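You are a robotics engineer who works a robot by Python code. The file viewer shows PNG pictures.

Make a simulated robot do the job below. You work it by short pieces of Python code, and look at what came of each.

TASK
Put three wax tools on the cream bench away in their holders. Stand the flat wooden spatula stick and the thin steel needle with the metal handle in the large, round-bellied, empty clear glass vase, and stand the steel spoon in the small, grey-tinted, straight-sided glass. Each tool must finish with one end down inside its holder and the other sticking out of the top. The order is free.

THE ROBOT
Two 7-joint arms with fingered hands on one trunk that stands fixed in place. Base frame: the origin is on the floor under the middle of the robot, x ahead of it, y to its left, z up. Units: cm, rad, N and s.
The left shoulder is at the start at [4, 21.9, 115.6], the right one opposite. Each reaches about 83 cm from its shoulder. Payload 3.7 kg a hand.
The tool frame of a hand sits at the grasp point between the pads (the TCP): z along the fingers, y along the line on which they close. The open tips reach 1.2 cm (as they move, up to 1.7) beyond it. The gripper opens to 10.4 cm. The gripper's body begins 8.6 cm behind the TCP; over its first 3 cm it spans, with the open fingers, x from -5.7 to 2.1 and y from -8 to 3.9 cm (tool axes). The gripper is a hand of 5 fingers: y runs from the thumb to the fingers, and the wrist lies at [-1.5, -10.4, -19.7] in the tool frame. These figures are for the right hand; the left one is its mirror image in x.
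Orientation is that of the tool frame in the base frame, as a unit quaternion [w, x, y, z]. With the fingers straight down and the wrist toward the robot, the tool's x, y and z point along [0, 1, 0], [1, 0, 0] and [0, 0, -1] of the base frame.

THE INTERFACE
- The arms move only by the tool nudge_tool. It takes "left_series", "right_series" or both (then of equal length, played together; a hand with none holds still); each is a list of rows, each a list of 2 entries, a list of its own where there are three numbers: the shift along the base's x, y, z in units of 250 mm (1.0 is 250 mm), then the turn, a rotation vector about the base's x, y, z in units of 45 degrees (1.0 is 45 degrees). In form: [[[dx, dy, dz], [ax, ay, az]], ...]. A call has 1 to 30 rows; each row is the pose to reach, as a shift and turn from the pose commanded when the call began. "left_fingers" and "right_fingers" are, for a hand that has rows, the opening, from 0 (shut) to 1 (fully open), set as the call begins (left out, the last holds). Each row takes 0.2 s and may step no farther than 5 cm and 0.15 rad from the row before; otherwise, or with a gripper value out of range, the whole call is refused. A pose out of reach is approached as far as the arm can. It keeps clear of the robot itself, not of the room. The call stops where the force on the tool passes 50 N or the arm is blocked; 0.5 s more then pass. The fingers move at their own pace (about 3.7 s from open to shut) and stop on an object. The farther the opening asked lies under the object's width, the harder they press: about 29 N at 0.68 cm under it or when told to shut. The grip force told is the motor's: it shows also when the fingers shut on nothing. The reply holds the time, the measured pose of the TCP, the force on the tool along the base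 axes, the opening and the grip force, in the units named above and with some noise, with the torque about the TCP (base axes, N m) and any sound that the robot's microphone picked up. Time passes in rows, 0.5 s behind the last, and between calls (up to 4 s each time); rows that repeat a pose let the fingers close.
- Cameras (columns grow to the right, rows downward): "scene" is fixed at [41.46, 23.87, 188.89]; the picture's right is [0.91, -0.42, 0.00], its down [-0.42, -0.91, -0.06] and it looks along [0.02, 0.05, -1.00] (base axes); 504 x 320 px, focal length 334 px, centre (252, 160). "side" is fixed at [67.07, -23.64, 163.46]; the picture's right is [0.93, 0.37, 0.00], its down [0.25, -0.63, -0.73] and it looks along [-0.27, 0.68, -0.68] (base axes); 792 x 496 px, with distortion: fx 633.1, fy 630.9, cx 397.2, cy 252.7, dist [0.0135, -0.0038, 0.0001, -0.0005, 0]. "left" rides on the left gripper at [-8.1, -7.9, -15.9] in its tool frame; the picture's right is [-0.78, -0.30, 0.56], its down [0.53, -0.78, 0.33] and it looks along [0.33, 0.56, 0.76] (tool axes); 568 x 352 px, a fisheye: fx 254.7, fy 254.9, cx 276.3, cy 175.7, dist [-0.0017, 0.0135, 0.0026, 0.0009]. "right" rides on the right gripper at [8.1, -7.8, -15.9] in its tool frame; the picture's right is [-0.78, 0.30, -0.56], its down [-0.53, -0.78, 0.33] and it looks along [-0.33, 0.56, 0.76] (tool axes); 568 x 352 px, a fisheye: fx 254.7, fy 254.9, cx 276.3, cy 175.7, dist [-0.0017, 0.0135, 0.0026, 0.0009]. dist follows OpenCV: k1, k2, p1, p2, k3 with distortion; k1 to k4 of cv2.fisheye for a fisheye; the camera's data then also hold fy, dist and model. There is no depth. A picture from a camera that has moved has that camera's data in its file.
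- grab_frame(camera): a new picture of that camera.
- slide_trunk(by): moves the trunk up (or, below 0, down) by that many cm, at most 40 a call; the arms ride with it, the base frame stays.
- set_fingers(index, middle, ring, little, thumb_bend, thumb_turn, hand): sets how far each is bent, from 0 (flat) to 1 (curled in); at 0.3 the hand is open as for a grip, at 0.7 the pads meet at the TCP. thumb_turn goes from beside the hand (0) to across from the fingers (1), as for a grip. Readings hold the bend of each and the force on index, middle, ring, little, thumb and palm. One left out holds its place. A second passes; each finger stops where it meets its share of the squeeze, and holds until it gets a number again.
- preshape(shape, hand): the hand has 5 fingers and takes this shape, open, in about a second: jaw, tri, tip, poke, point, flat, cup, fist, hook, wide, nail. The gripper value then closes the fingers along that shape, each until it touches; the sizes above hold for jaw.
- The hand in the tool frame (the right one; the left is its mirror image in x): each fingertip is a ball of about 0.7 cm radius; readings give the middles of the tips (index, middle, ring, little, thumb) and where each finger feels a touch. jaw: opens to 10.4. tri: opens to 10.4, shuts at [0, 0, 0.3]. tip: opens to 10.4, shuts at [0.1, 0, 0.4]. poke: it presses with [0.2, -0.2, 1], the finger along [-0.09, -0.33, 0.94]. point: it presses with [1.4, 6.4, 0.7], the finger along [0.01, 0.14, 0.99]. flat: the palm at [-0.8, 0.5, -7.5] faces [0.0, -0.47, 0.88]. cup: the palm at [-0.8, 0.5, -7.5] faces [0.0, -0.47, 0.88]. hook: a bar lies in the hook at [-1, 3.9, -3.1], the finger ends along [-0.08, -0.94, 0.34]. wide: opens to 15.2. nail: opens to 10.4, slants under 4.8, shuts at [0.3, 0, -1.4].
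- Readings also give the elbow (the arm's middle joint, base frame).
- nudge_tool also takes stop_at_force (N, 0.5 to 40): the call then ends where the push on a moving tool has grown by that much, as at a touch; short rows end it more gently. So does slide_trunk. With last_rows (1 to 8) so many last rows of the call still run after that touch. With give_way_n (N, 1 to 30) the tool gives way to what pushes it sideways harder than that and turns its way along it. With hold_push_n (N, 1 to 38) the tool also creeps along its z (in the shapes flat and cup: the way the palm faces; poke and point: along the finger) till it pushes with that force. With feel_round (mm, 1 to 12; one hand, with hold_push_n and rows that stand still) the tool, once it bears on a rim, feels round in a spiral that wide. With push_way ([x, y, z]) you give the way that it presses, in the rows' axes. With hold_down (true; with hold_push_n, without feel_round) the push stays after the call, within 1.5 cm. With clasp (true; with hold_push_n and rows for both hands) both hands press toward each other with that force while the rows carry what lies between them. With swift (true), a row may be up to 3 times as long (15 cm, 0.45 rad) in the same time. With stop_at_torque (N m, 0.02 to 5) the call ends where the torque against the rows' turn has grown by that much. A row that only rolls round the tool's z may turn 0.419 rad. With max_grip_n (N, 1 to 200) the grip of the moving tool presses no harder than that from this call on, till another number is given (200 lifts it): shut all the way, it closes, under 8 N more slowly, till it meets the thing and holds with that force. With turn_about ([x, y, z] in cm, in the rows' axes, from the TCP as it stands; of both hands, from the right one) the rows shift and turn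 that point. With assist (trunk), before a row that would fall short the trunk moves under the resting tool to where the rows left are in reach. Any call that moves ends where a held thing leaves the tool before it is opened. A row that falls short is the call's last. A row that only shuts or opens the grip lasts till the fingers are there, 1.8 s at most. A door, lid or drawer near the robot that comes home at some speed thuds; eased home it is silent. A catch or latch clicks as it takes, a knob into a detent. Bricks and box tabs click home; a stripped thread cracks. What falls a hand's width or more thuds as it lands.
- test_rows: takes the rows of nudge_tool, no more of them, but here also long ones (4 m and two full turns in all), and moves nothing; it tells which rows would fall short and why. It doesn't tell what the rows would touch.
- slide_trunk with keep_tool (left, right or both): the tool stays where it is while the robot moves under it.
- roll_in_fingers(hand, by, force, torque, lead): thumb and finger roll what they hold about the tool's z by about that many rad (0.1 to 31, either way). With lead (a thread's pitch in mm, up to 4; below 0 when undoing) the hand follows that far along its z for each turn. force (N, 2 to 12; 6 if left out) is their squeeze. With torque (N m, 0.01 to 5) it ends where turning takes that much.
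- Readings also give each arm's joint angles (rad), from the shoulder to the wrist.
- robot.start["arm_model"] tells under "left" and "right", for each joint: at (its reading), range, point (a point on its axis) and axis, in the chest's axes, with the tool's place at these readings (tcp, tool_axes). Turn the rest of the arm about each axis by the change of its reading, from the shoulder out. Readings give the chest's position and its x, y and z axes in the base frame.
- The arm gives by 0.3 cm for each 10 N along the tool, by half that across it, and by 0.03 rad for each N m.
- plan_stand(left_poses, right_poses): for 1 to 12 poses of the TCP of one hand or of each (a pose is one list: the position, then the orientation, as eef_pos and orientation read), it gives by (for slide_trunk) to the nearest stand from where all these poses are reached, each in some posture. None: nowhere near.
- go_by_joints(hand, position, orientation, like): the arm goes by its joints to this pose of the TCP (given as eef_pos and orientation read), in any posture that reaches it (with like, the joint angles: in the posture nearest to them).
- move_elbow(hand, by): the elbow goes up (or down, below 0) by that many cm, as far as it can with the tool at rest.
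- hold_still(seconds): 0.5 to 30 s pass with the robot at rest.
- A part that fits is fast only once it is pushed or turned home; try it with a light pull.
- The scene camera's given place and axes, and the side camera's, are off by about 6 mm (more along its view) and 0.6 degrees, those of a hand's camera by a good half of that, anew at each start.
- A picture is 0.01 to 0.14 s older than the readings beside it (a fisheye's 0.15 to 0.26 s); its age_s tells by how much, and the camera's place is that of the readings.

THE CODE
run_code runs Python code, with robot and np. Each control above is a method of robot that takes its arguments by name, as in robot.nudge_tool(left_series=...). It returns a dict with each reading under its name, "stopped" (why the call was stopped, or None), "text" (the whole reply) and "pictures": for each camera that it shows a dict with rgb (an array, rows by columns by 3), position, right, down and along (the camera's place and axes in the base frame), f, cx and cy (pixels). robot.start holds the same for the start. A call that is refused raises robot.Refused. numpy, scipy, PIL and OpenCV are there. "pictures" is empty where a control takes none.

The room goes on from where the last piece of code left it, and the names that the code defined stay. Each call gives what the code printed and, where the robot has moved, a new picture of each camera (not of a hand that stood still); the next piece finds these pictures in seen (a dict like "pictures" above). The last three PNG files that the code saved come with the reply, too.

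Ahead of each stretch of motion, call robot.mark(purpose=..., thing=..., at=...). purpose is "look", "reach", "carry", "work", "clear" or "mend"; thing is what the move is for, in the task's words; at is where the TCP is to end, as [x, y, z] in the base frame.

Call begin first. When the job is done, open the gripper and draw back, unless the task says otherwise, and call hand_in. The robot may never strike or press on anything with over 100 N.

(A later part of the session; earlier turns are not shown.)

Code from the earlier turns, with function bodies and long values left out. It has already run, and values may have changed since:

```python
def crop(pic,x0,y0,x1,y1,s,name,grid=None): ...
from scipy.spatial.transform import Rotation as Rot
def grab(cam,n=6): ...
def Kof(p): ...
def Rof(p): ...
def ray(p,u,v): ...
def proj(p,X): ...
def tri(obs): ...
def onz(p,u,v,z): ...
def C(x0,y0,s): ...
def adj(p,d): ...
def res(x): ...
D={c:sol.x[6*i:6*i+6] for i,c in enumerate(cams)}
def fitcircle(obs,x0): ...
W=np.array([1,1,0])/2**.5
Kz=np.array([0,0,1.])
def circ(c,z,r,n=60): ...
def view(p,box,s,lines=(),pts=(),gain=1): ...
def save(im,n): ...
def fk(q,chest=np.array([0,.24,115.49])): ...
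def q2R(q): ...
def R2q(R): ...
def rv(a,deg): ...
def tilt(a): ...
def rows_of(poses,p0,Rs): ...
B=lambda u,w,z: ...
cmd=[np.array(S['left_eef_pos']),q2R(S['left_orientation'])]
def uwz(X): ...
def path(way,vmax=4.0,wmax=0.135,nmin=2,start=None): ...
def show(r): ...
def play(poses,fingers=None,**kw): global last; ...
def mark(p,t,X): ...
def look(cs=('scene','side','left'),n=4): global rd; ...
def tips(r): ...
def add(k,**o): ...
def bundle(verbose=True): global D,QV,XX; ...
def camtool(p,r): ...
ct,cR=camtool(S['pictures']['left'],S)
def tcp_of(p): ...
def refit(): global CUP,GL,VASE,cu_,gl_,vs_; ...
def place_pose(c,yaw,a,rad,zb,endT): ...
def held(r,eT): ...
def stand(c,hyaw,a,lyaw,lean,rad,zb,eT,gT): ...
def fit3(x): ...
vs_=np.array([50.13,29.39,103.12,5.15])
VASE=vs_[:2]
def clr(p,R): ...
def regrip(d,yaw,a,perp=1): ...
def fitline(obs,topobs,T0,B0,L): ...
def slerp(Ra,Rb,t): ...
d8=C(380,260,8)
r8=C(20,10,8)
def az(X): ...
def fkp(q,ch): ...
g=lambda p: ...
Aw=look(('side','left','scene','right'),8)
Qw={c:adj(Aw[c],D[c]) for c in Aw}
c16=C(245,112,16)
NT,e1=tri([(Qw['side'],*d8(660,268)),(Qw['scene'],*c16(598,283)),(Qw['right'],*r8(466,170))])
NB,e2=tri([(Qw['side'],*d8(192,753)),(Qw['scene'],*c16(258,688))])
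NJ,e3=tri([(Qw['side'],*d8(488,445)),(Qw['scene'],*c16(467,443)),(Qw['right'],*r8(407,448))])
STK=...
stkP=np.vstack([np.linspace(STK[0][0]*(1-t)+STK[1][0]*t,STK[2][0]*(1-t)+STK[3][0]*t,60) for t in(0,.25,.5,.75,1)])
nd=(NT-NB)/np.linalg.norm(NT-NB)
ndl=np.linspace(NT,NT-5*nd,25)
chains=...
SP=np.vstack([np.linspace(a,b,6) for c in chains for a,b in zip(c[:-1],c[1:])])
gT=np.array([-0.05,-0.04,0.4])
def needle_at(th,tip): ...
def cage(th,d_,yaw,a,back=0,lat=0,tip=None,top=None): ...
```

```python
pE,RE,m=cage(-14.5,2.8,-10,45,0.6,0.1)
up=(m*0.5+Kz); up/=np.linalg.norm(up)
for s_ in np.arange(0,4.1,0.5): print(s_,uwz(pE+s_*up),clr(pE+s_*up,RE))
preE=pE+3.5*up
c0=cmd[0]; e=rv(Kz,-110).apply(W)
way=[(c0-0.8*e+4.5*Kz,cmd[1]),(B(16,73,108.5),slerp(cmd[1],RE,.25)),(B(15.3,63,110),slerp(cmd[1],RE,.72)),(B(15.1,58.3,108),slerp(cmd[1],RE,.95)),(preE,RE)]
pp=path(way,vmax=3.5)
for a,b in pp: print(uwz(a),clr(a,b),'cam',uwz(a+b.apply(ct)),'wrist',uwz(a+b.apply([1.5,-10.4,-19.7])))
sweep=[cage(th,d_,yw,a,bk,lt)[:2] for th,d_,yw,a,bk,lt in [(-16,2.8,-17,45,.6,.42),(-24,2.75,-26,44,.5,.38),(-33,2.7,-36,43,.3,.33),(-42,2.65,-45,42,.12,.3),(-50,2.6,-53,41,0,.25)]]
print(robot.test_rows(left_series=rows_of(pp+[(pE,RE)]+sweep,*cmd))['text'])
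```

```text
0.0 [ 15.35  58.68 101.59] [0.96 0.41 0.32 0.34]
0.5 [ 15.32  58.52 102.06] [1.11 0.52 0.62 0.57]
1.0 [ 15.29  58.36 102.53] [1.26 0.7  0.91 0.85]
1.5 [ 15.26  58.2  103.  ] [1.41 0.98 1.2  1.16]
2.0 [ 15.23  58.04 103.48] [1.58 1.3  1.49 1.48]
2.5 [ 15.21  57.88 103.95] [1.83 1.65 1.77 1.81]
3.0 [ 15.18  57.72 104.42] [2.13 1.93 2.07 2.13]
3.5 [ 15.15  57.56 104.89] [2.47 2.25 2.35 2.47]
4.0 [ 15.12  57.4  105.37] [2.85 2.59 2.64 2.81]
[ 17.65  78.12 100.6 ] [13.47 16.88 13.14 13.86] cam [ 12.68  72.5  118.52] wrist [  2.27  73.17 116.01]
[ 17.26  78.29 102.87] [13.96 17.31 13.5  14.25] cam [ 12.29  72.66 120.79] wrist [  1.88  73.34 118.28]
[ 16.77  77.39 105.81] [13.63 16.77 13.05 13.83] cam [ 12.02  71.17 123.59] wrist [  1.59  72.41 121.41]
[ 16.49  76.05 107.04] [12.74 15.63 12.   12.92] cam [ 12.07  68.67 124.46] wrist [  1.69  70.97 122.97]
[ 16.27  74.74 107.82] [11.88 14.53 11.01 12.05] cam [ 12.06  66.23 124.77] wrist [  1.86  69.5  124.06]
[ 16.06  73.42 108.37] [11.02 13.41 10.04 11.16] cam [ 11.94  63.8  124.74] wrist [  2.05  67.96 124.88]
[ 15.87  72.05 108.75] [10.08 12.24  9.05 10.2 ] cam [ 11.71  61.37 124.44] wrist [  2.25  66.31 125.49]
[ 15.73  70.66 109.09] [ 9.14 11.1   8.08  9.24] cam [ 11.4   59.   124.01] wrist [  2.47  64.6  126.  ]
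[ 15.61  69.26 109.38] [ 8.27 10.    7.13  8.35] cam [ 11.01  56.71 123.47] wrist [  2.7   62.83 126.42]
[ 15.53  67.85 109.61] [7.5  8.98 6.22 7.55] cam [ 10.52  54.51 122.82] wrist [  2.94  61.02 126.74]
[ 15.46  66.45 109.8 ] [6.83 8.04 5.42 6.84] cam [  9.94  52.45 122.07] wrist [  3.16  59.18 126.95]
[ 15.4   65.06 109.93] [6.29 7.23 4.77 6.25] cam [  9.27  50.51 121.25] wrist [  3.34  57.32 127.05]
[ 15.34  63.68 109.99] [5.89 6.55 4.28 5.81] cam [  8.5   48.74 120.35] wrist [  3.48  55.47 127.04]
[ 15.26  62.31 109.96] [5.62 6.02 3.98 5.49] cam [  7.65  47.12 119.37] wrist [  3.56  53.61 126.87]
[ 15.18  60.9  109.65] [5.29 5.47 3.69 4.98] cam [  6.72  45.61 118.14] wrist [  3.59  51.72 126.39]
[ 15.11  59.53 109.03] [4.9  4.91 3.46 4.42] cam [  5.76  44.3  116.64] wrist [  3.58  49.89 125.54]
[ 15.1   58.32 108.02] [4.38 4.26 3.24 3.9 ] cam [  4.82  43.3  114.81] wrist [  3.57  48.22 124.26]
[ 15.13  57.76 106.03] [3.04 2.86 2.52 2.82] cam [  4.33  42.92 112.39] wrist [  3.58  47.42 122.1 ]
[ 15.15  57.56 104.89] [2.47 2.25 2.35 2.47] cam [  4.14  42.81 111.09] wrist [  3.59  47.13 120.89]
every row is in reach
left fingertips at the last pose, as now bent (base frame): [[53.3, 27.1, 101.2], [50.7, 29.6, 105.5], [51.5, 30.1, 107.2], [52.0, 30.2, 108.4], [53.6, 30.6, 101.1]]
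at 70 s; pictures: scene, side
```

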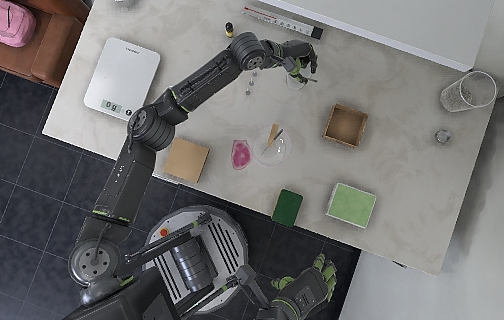

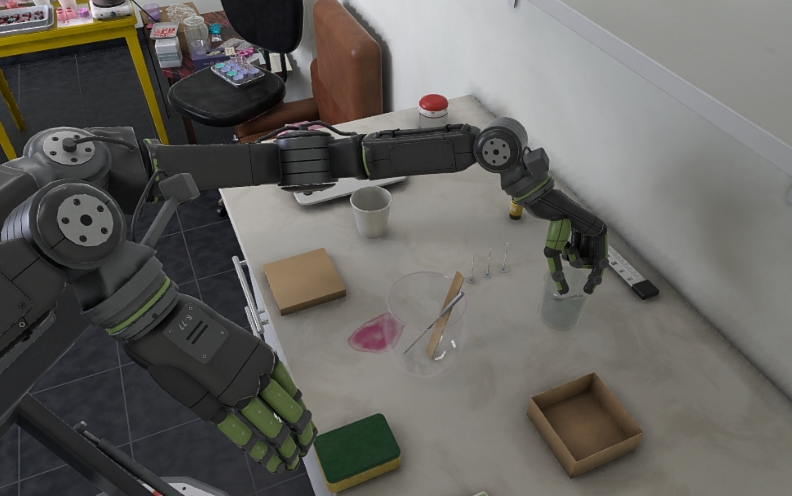

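```python
mark('mend','thin steel needle with the metal handle',pE)
r=play(pp,fingers=0.14)
Ax=look(); Qx={c:adj(Ax[c],D[c]) for c in Ax}; T=tips(r); print(uwz(T[[0,4]]),uwz(tcp_of(Ax['left'])[0]))
rim=circ(VASE,103.05,5.15); sk=[s[0] for s in STK]
save(view(Qx['left'],(240,110,470,320),5,[rim],[NT,NJ,NB,T[0],T[4]]+sk),'a.png')
save(view(Qx['side'],(370,220,620,390),6,[],[NT,NB,T[0],T[4]]),'b.png')
save(view(Qx['scene'],(235,50,335,180),8,[],[NT,NB,T[0],T[4]]),'c.png')
```

```text
t 74.1 stopped None
uwz [ 14.9   57.49 104.98] cmd [ 15.15  57.56 104.89] rot err deg [ 0.04 -0.    0.  ]
  left_eef_pos [51.19, 30.12, 104.98]
  left_force [0.1, 1.4, 0.1]
  left_ft_torque [-0.01, 0.0, 0.0]
  left_opening 1.2
  left_grasp_force 0.1
  left_shape tip
  left_bend [0.63, 0.93, 0.95, 0.96, 0.65, 1.0]
  left_finger forces [0.0, 0.0, 0.1, 0.0, 0.0, 0.0]
  left_fingertips [[0.0, 1.39, 0.46], [0.86, -0.43, -4.74], [2.55, -0.61, -5.47], [3.6, -0.78, -6.23], [0.03, -1.52, 0.33]]
  left_joint angles [1.157, 1.199, -0.888, 2.128, 1.045, -1.178, -0.429]
  left_elbow [16.44, 51.06, 111.62]
  chest position [0.17, 0.16, 115.53]
extra {"left joints allow a turn about the tool's z of": [3.491, -3.316]}
[[ 16.29  57.5  104.51]
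 [ 13.47  58.1  104.92]] [ 15.11  57.58 104.73]
at 74 s; pictures: scene, left, side, a.png, b.png, c.png
```

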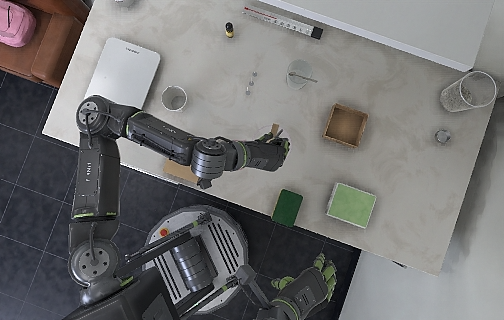

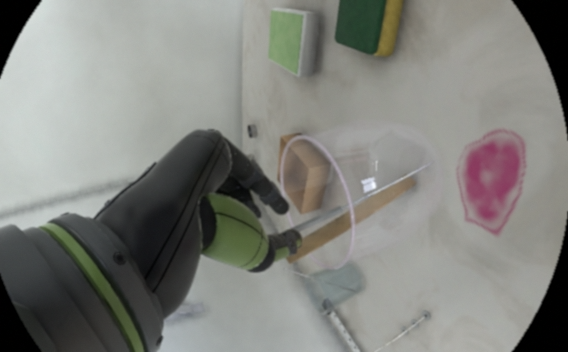

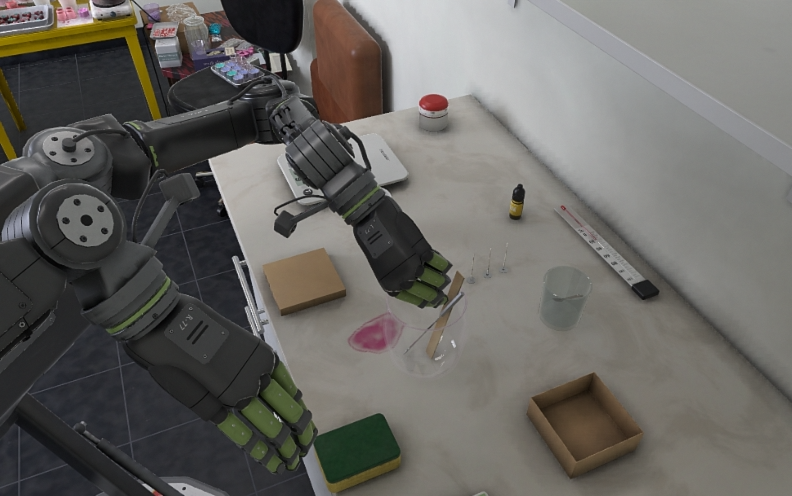

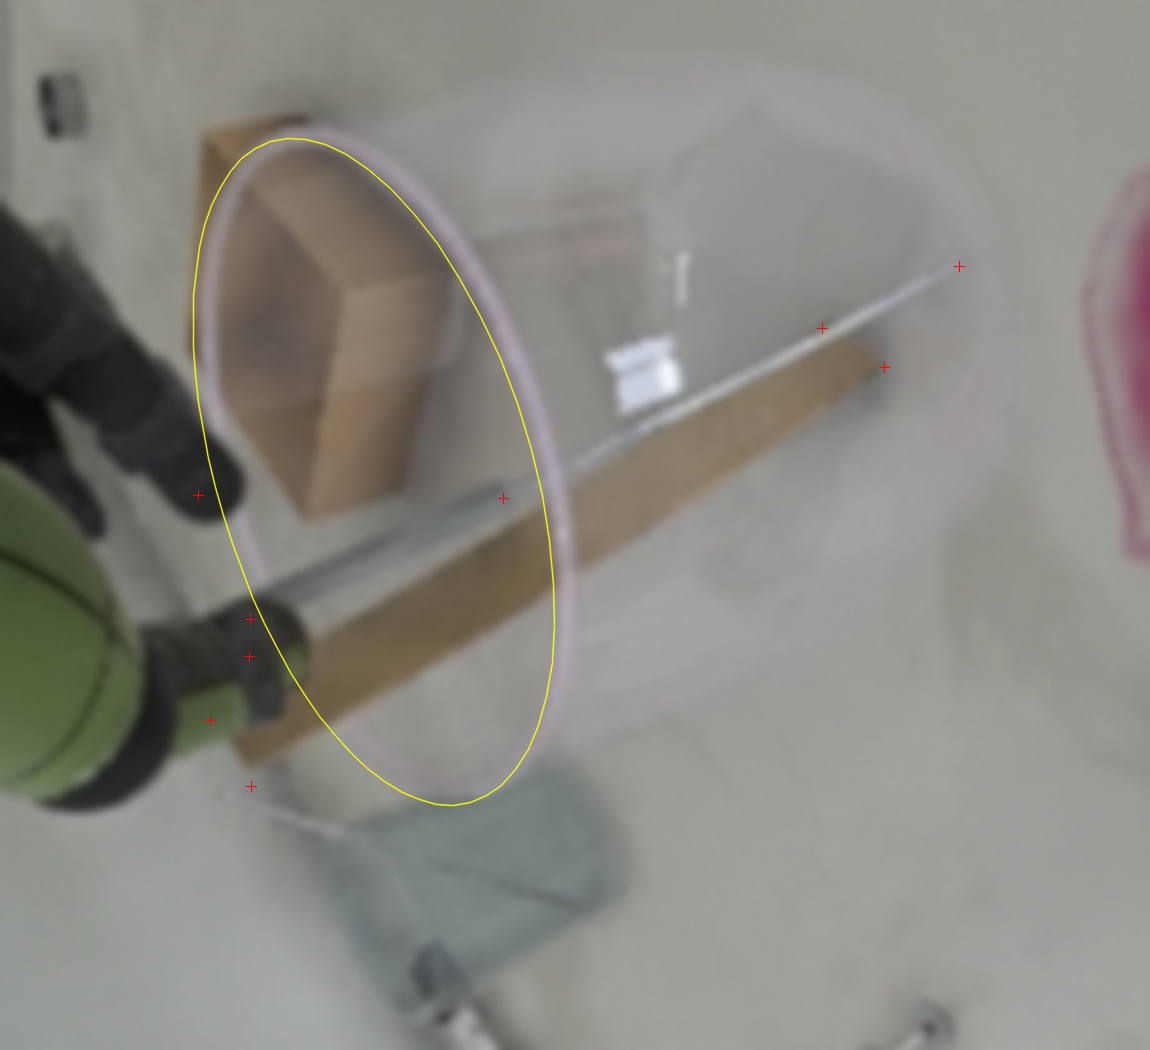

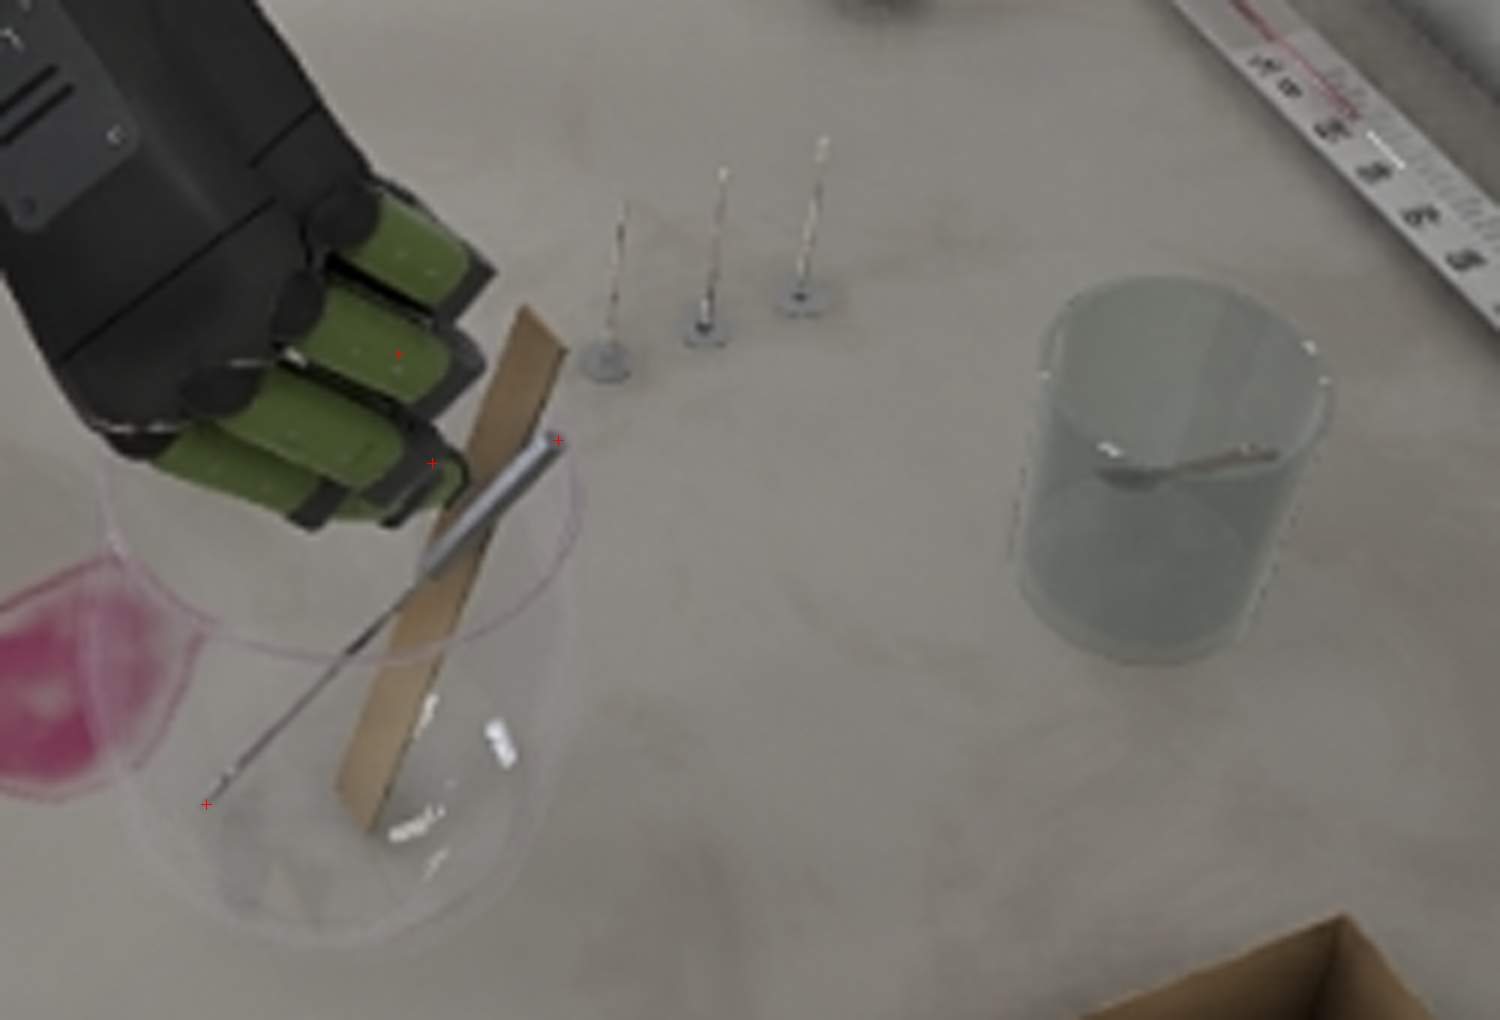

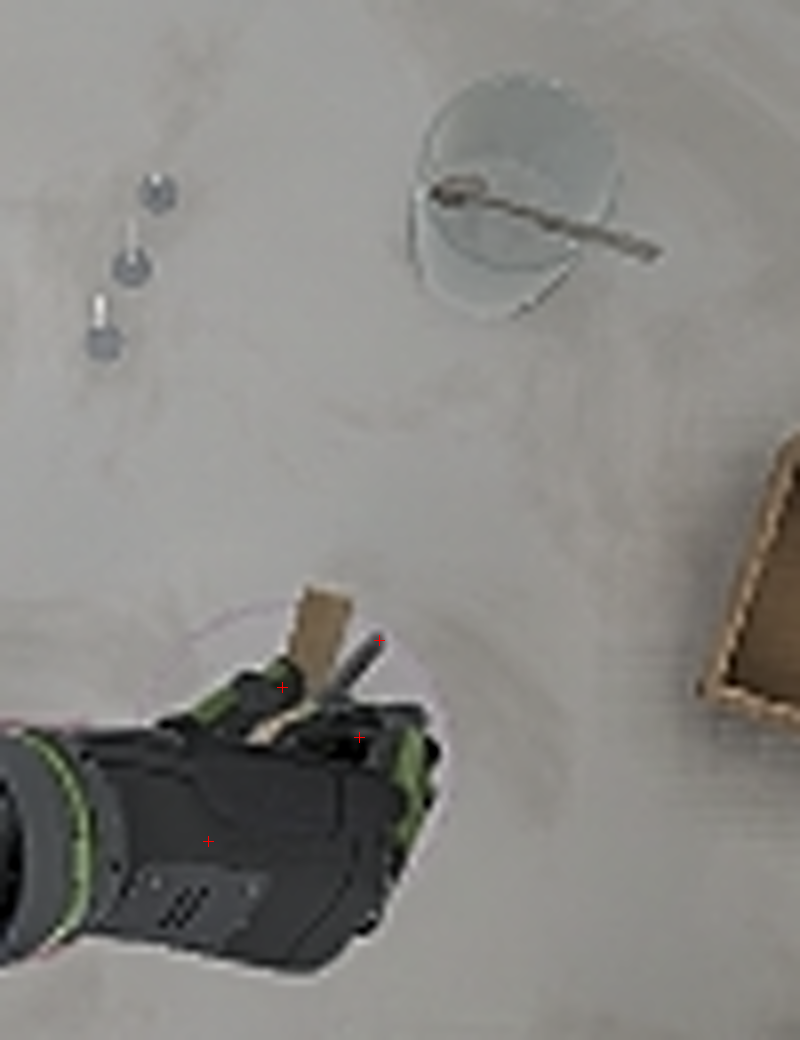

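```python
off=B(-0.12,-0.04,0.03)
r=play(path([(pE-off,RE)],vmax=0.9))
Ay=look(); Qy={c:adj(Ay[c],D[c]) for c in Ay}; T=tips(r); print(uwz(T[[0,4]]),uwz(tcp_of(Ay['left'])[0]),uwz(pE))
save(view(Qy['left'],(220,110,450,320),5,[rim],[NT,NJ,NB,T[0],T[4]]+sk),'a.png')
save(view(Qy['side'],(380,260,480,380),8,[],[NT,NB,T[0],T[4]]+sk),'b.png')
```

```text
t 75.7 stopped None
uwz [ 15.41  58.7  101.51] cmd [ 15.47  58.72 101.56] rot err deg [-0.05 -0.07 -0.01]
  left_eef_pos [52.41, 30.61, 101.51]
  left_force [-0.8, 0.0, 0.6]
  left_ft_torque [0.04, -0.01, -0.03]
  left_opening 1.21
  left_grasp_force 0.1
  left_shape tip
  left_bend [0.63, 0.93, 0.95, 0.96, 0.65, 1.0]
  left_finger forces [0.1, 0.1, 0.1, 0.0, 0.5, 0.0]
  left_fingertips [[0.0, 1.39, 0.46], [0.86, -0.43, -4.74], [2.55, -0.61, -5.47], [3.6, -0.78, -6.23], [0.03, -1.52, 0.33]]
  left_touch [None, None, None, None, [0.61, -1.68, 1.2]]
  left_joint angles [1.079, 1.203, -0.916, 2.096, 0.977, -1.086, -0.431]
  left_elbow [15.88, 51.0, 110.63]
  chest position [0.16, 0.16, 115.53]
extra {'left_touch': [None, None, None, None, [0.61, -1.68, 1.2]], "left joints allow a turn about the tool's z of": [3.491, -3.491]}
[[ 16.8   58.71 101.05]
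 [ 13.98  59.31 101.45]] [ 15.46  58.63 101.57] [ 15.35  58.68 101.59]
at 76 s; pictures: scene, left, side, a.png, b.png
```

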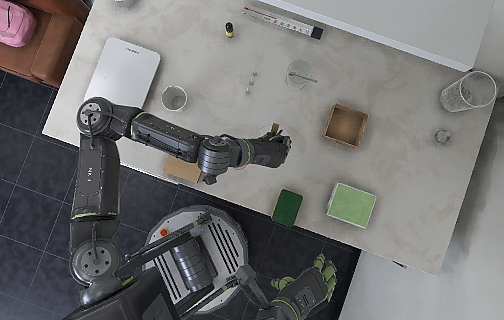

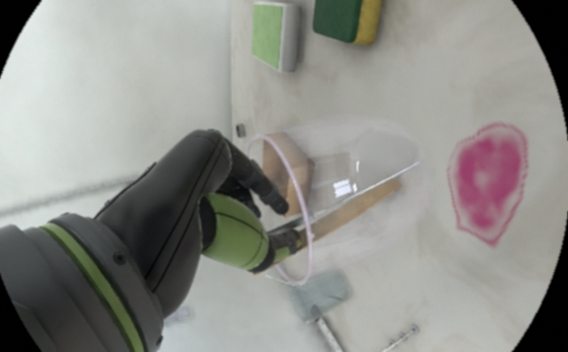

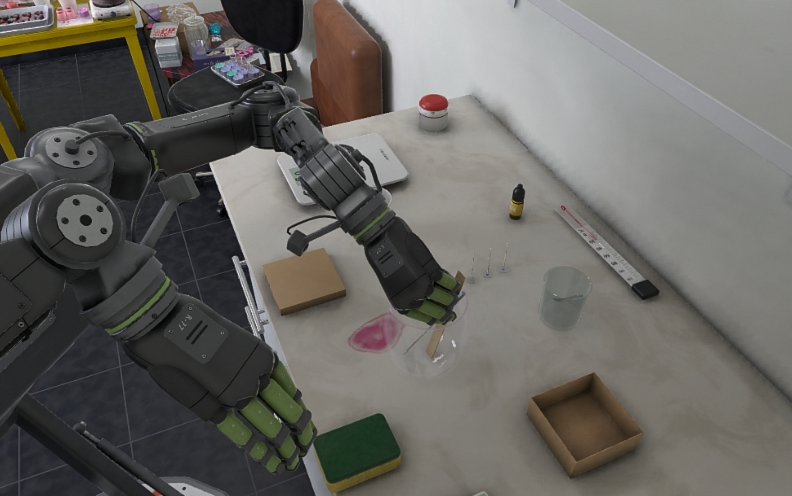

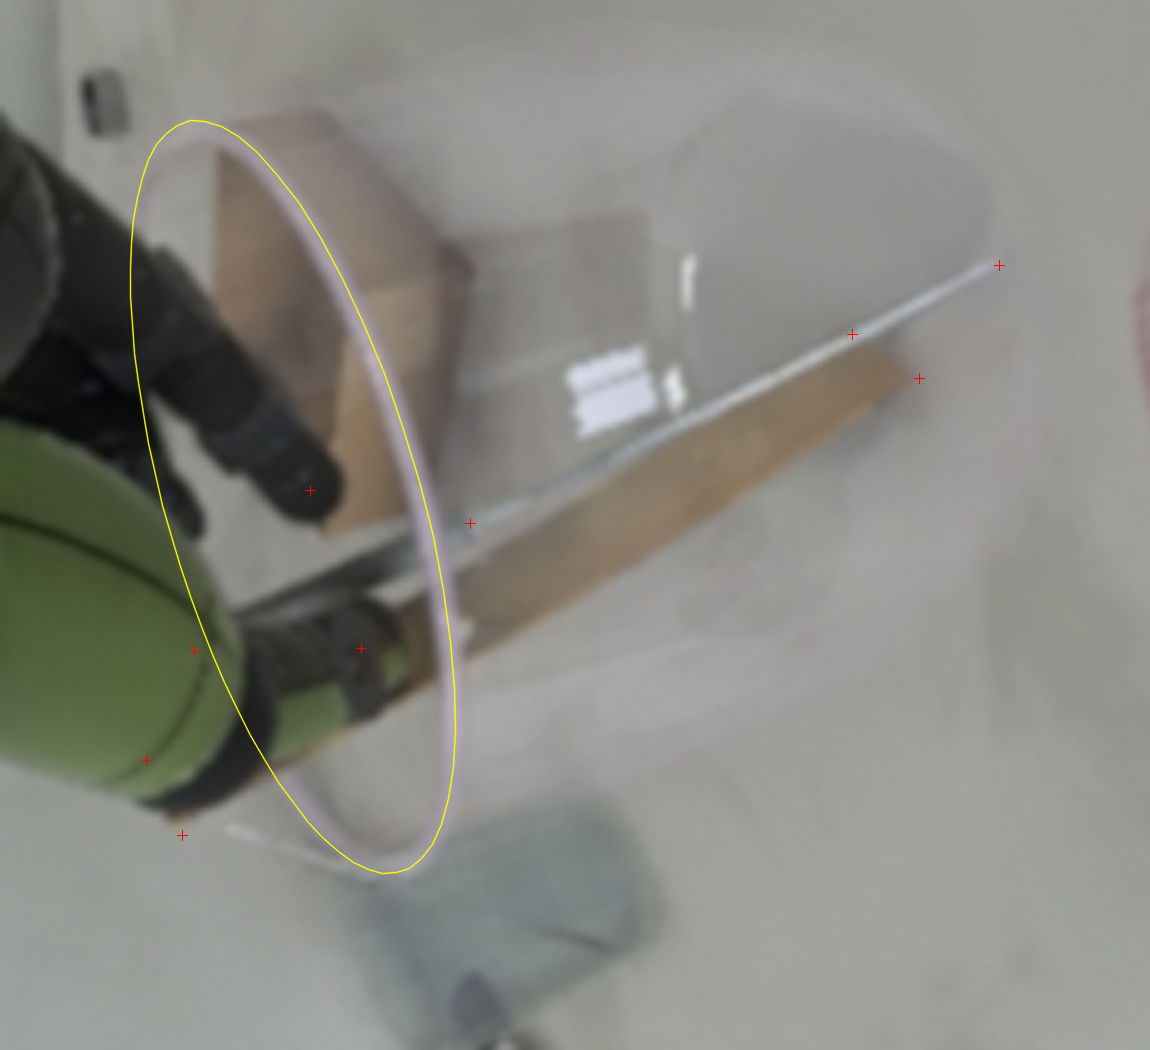

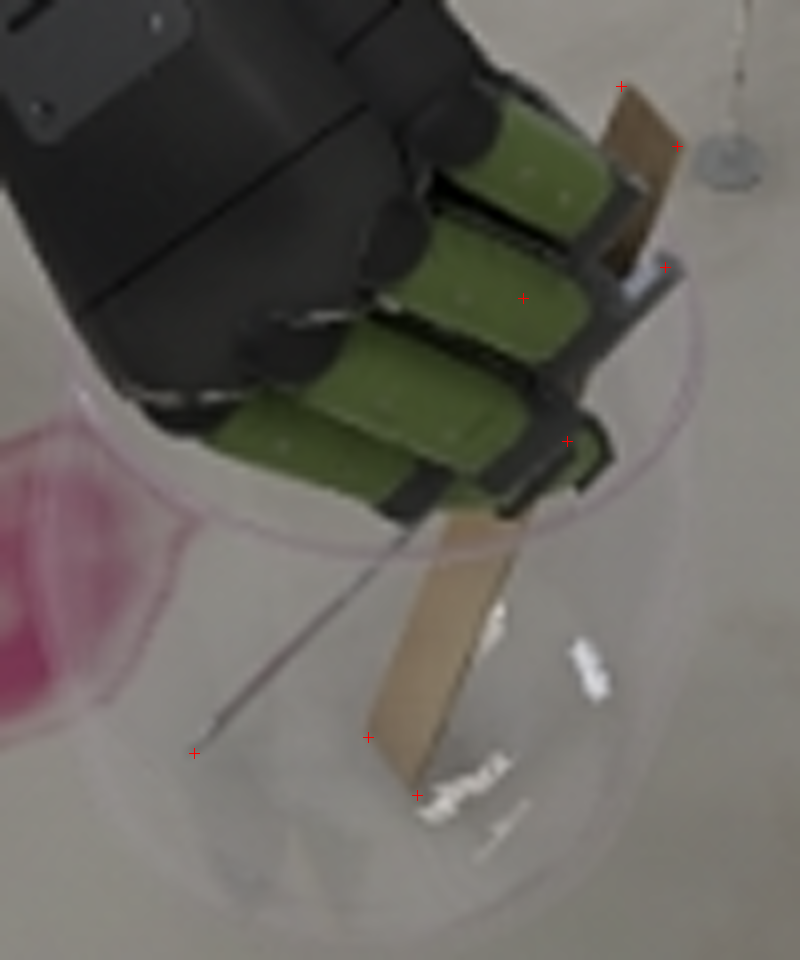

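```python
nails=np.array([[.42,-1.68,.98,.32],[-.42,-1.68,.98,.32],[.36,1.55,1.05,.3],[-.5,1.55,1.05,.3]])
SP0=SP.copy()
def clr(p,R):
    S_=np.vstack([nails[:2],SP0,nails[2:]])
    X=p+R.apply(S_[:,:3]); rad=np.linalg.norm(X[:,:2]-VASE,axis=1)
    dw=np.hypot(rad-5.12,np.maximum(X[:,2]-103.0,0))-0.2-S_[:,3]
    ds=np.linalg.norm(X[:,None]-stkP,axis=2).min(1)-S_[:,3]-.1
    dn=np.linalg.norm(X[:,None]-ndl,axis=2).min(1)-S_[:,3]-.35
    return np.array([dw[:20].min(),dw[20:].min(),ds.min(),dn.min()])
off=B(-0.05,-0.04,-0.02)
print('now',clr(cmd[0]+off,cmd[1]))
spec=[(-14.5,2.85,-12,45,.85,.3),(-18,2.9,-18,45,.7,.55),(-25,2.9,-27,44,.6,.48),(-33,2.9,-37,43,.45,.4),(-42,2.85,-47,42,.25,.34),(-50,2.8,-55,41,.08,.3)]
sweep=[cage(*s)[:2] for s in spec]
for s,(p,R) in zip(spec,sweep): print(s,uwz(p),clr(p,R)[:3])
```

```text
now [ 0.68  0.4  -0.04  0.26]
(-14.5, 2.85, -12, 45, 0.85, 0.3) [ 15.46  58.4  101.66] [0.93 0.42 0.22]
(-18, 2.9, -18, 45, 0.7, 0.55) [ 15.83  58.34 101.52] [0.93 0.32 0.18]
(-25, 2.9, -27, 44, 0.6, 0.48) [ 16.07  58.26 101.48] [0.85 0.47 0.15]
(-33, 2.9, -37, 43, 0.45, 0.4) [ 16.38  58.16 101.42] [0.73 0.61 0.45]
(-42, 2.85, -47, 42, 0.25, 0.34) [ 16.82  58.01 101.37] [0.55 0.42 0.55]
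(-50, 2.8, -55, 41, 0.08, 0.3) [ 17.23  57.8  101.35] [0.4  0.22 0.53]
at 76 s; pictures: none, as the robot has not moved
```

```python
way=[(p-off,R) for p,R in sweep]
pp=[way[0]]+path(way[1:],vmax=0.5,wmax=0.11,start=list(way[0]))
mark('mend','thin steel needle with the metal handle',way[-1][0])
r=play(pp)
Az=look(); Qz={c:adj(Az[c],D[c]) for c in Az}; T=tips(r); print(uwz(T[[0,4]]),uwz(tcp_of(Az['left'])[0]))
tp,n=needle_at(-50,NB)
save(view(Qz['left'],(220,110,450,320),5,[],[tp,tp-2.8*n,NB,T[0],T[4]]+sk),'a.png')
save(view(Qz['side'],(380,260,480,380),8,[],[tp,NB,T[0],T[4]]+sk),'b.png')
```

```text
t 78.0 stopped None
uwz [ 17.08  57.83 101.13] cmd [ 17.28  57.84 101.37] rot err deg [-0.43 -0.24 -0.25]
  left_eef_pos [52.97, 28.81, 101.13]
  left_force [0.0, -0.1, -0.8]
  left_ft_torque [0.02, 0.01, 0.02]
  left_opening 1.21
  left_grasp_force 0.0
  left_shape tip
  left_bend [0.63, 0.93, 0.95, 0.96, 0.65, 1.0]
  left_finger forces [0.0, 0.0, 0.0, 0.0, 0.0, 0.0]
  left_fingertips [[0.0, 1.39, 0.46], [0.86, -0.43, -4.74], [2.55, -0.61, -5.47], [3.6, -0.78, -6.23], [0.03, -1.52, 0.33]]
  left_joint angles [0.993, 1.203, -0.817, 1.695, 2.016, -1.005, -1.646]
  left_elbow [15.31, 50.96, 110.25]
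  chest position [0.25, 0.16, 115.8]
extra {"left joints allow a turn about the tool's z of": [2.269, -0.698]}
[[ 18.18  56.89 100.9 ]
 [ 16.37  59.16 100.77]] [ 17.24  57.79 101.15]
at 78 s; pictures: scene, left, side, a.png, b.png
```

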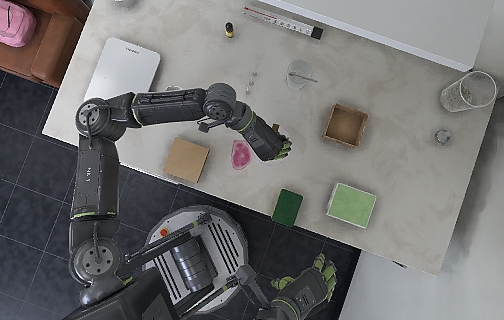

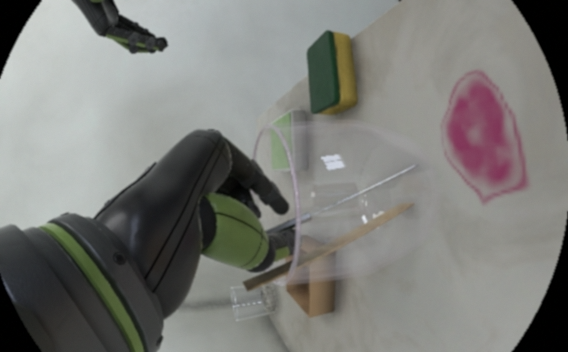

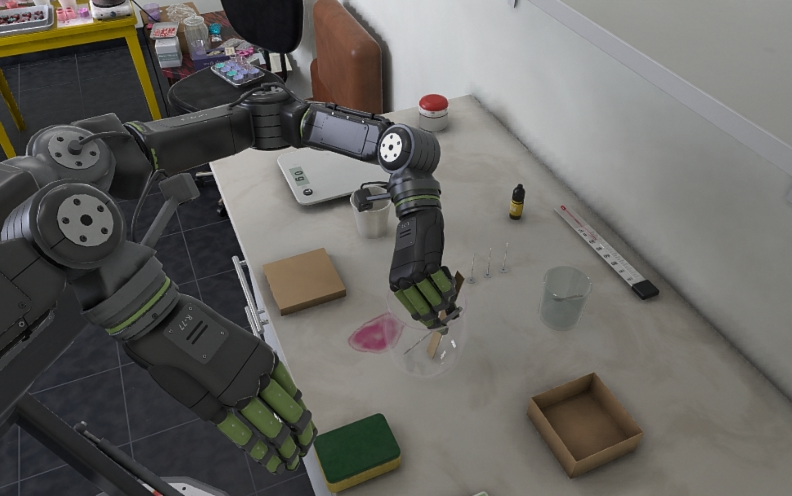

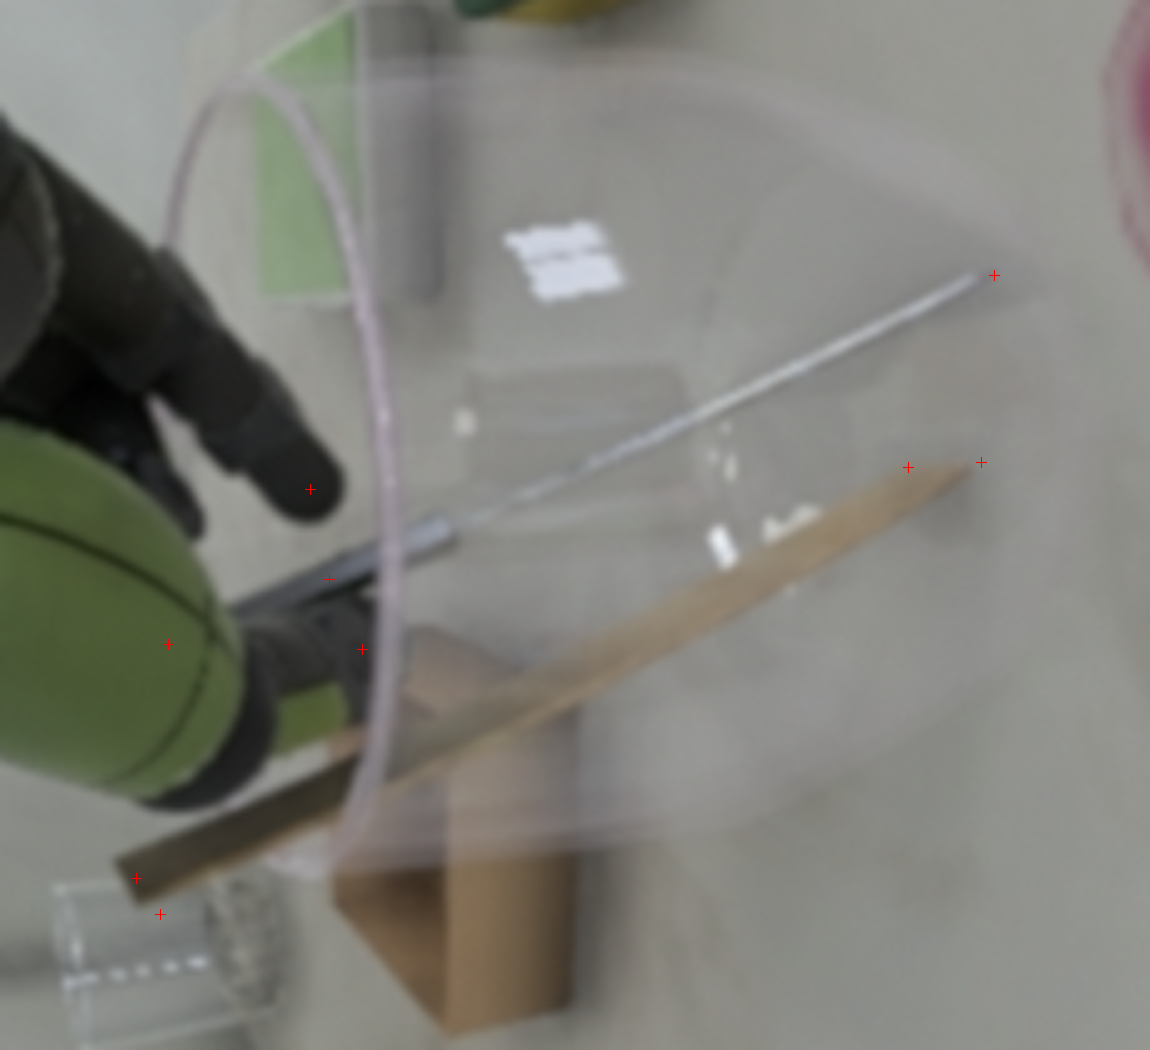

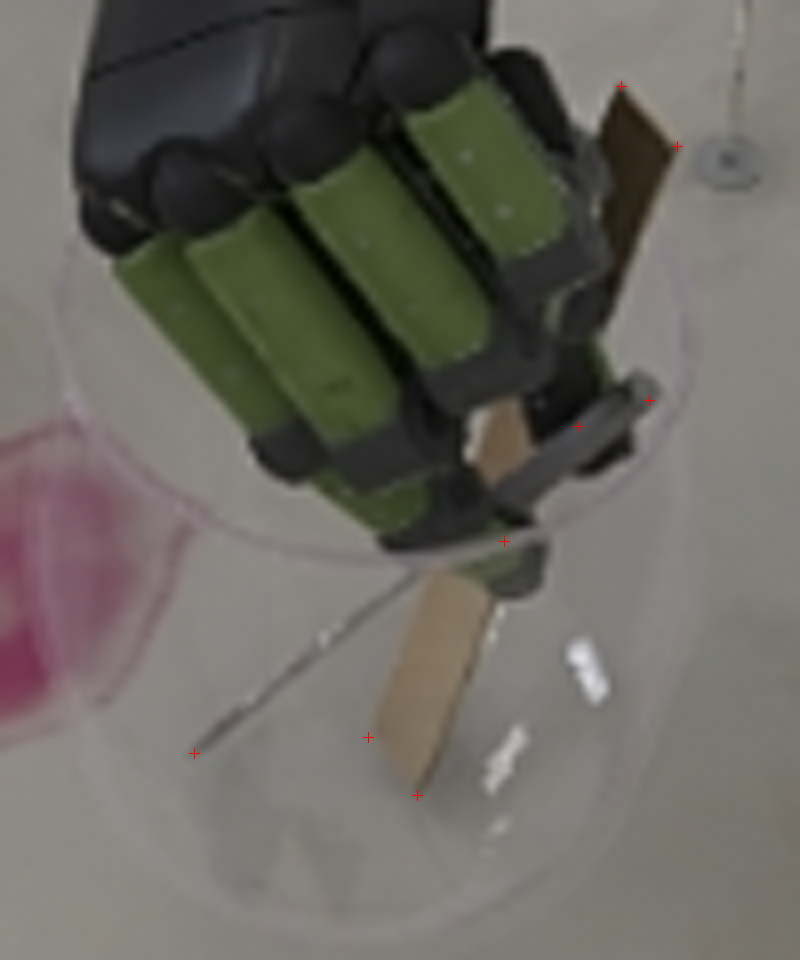

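```python
lz=C(220,110,5)
a,b,e_=fitline([(Qz['left'],lz(*x)) for x in [(260,606),(340,573),(455,527),(700,412),(960,284)]]+[(Qz['side'],d8(*x)) for x in [(550,462),(410,578),(300,664),(205,745)]],[(Qz['side'],d8(641,387))],tp,NB,14.7)
pc,Rc=tcp_of(Az['left']); pm=(np.array(r['left_eef_pos'])+pc)/2; Rm=q2R(r['left_orientation'])
aT,bT=Rm.inv().apply(a-pm),Rm.inv().apply(b-pm); dT=(bT-aT)/14.7; s_=(gT-aT)@dT
print(uwz(a),uwz(b),e_,az(a),'pinch',aT+s_*dT,s_)
dl=aT+s_*dT-gT; assert np.linalg.norm(dl)<0.5
tgt=cmd[0]+cmd[1].apply(dl*np.array([.6,.5,.6]))
r=play([(tgt,cmd[1])]*5,fingers=0.0,max_grip_n=2)
B1=look(); QB={c:adj(B1[c],D[c]) for c in B1}; T=tips(r)
save(view(QB['left'],(220,110,450,320),5,[],[a,b]),'a.png')
save(view(QB['side'],(380,260,480,380),8,[],[a,b]),'b.png')
```

```text
[ 18.08  59.22 103.44] [12.97 53.74 90.79] [ 0.    0.02  0.01 -0.04  0.    0.01  0.    0.02 -0.03  0.01  0.    0.    0.  ] (-48.3, 4.57) pinch [-0.11 -0.33  0.25] 2.9952633715875026
t 79.1 stopped None
uwz [ 17.05  57.89 101.19] cmd [ 17.12  57.91 101.41] rot err deg [-0.39 -0.09  0.  ]
  left_eef_pos [52.99, 28.88, 101.19]
  left_force [-0.1, 0.7, 0.2]
  left_mean force [-0.22, 0.24, 0.2]
  left_ft_torque [0.03, -0.01, 0.04]
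  left_opening 0.12
  left_grasp_force 2.2
  left_shape tip
  left_bend [0.67, 0.95, 0.97, 0.98, 0.69, 1.0]
  left_finger forces [1.9, 0.0, 0.1, 0.0, 1.9, 0.0]
  left_fingertips [[-0.15, 0.8, 0.5], [0.81, -0.35, -5.07], [2.5, -0.74, -5.89], [3.69, -0.76, -6.41], [0.06, -1.03, 0.33]]
  left_touch [[-0.1, 0.3, 0.34], None, None, None, [-0.1, -0.4, 0.26]]
  left_joint angles [0.993, 1.204, -0.815, 1.691, 2.016, -1.007, -1.648]
  left_elbow [15.66, 50.7, 110.25]
  chest position [0.23, 0.17, 115.8]
extra {'left_mean force': [-0.22, 0.24, 0.2], 'left_touch': [[-0.1, 0.3, 0.34], None, None, None, [-0.1, -0.4, 0.26]], 'right_mean force': [-0.14, 0.18, 0.3], "left joints allow a turn about the tool's z of": [2.269, -0.698]}
at 79 s; pictures: scene, left, side, a.png, b.png
```

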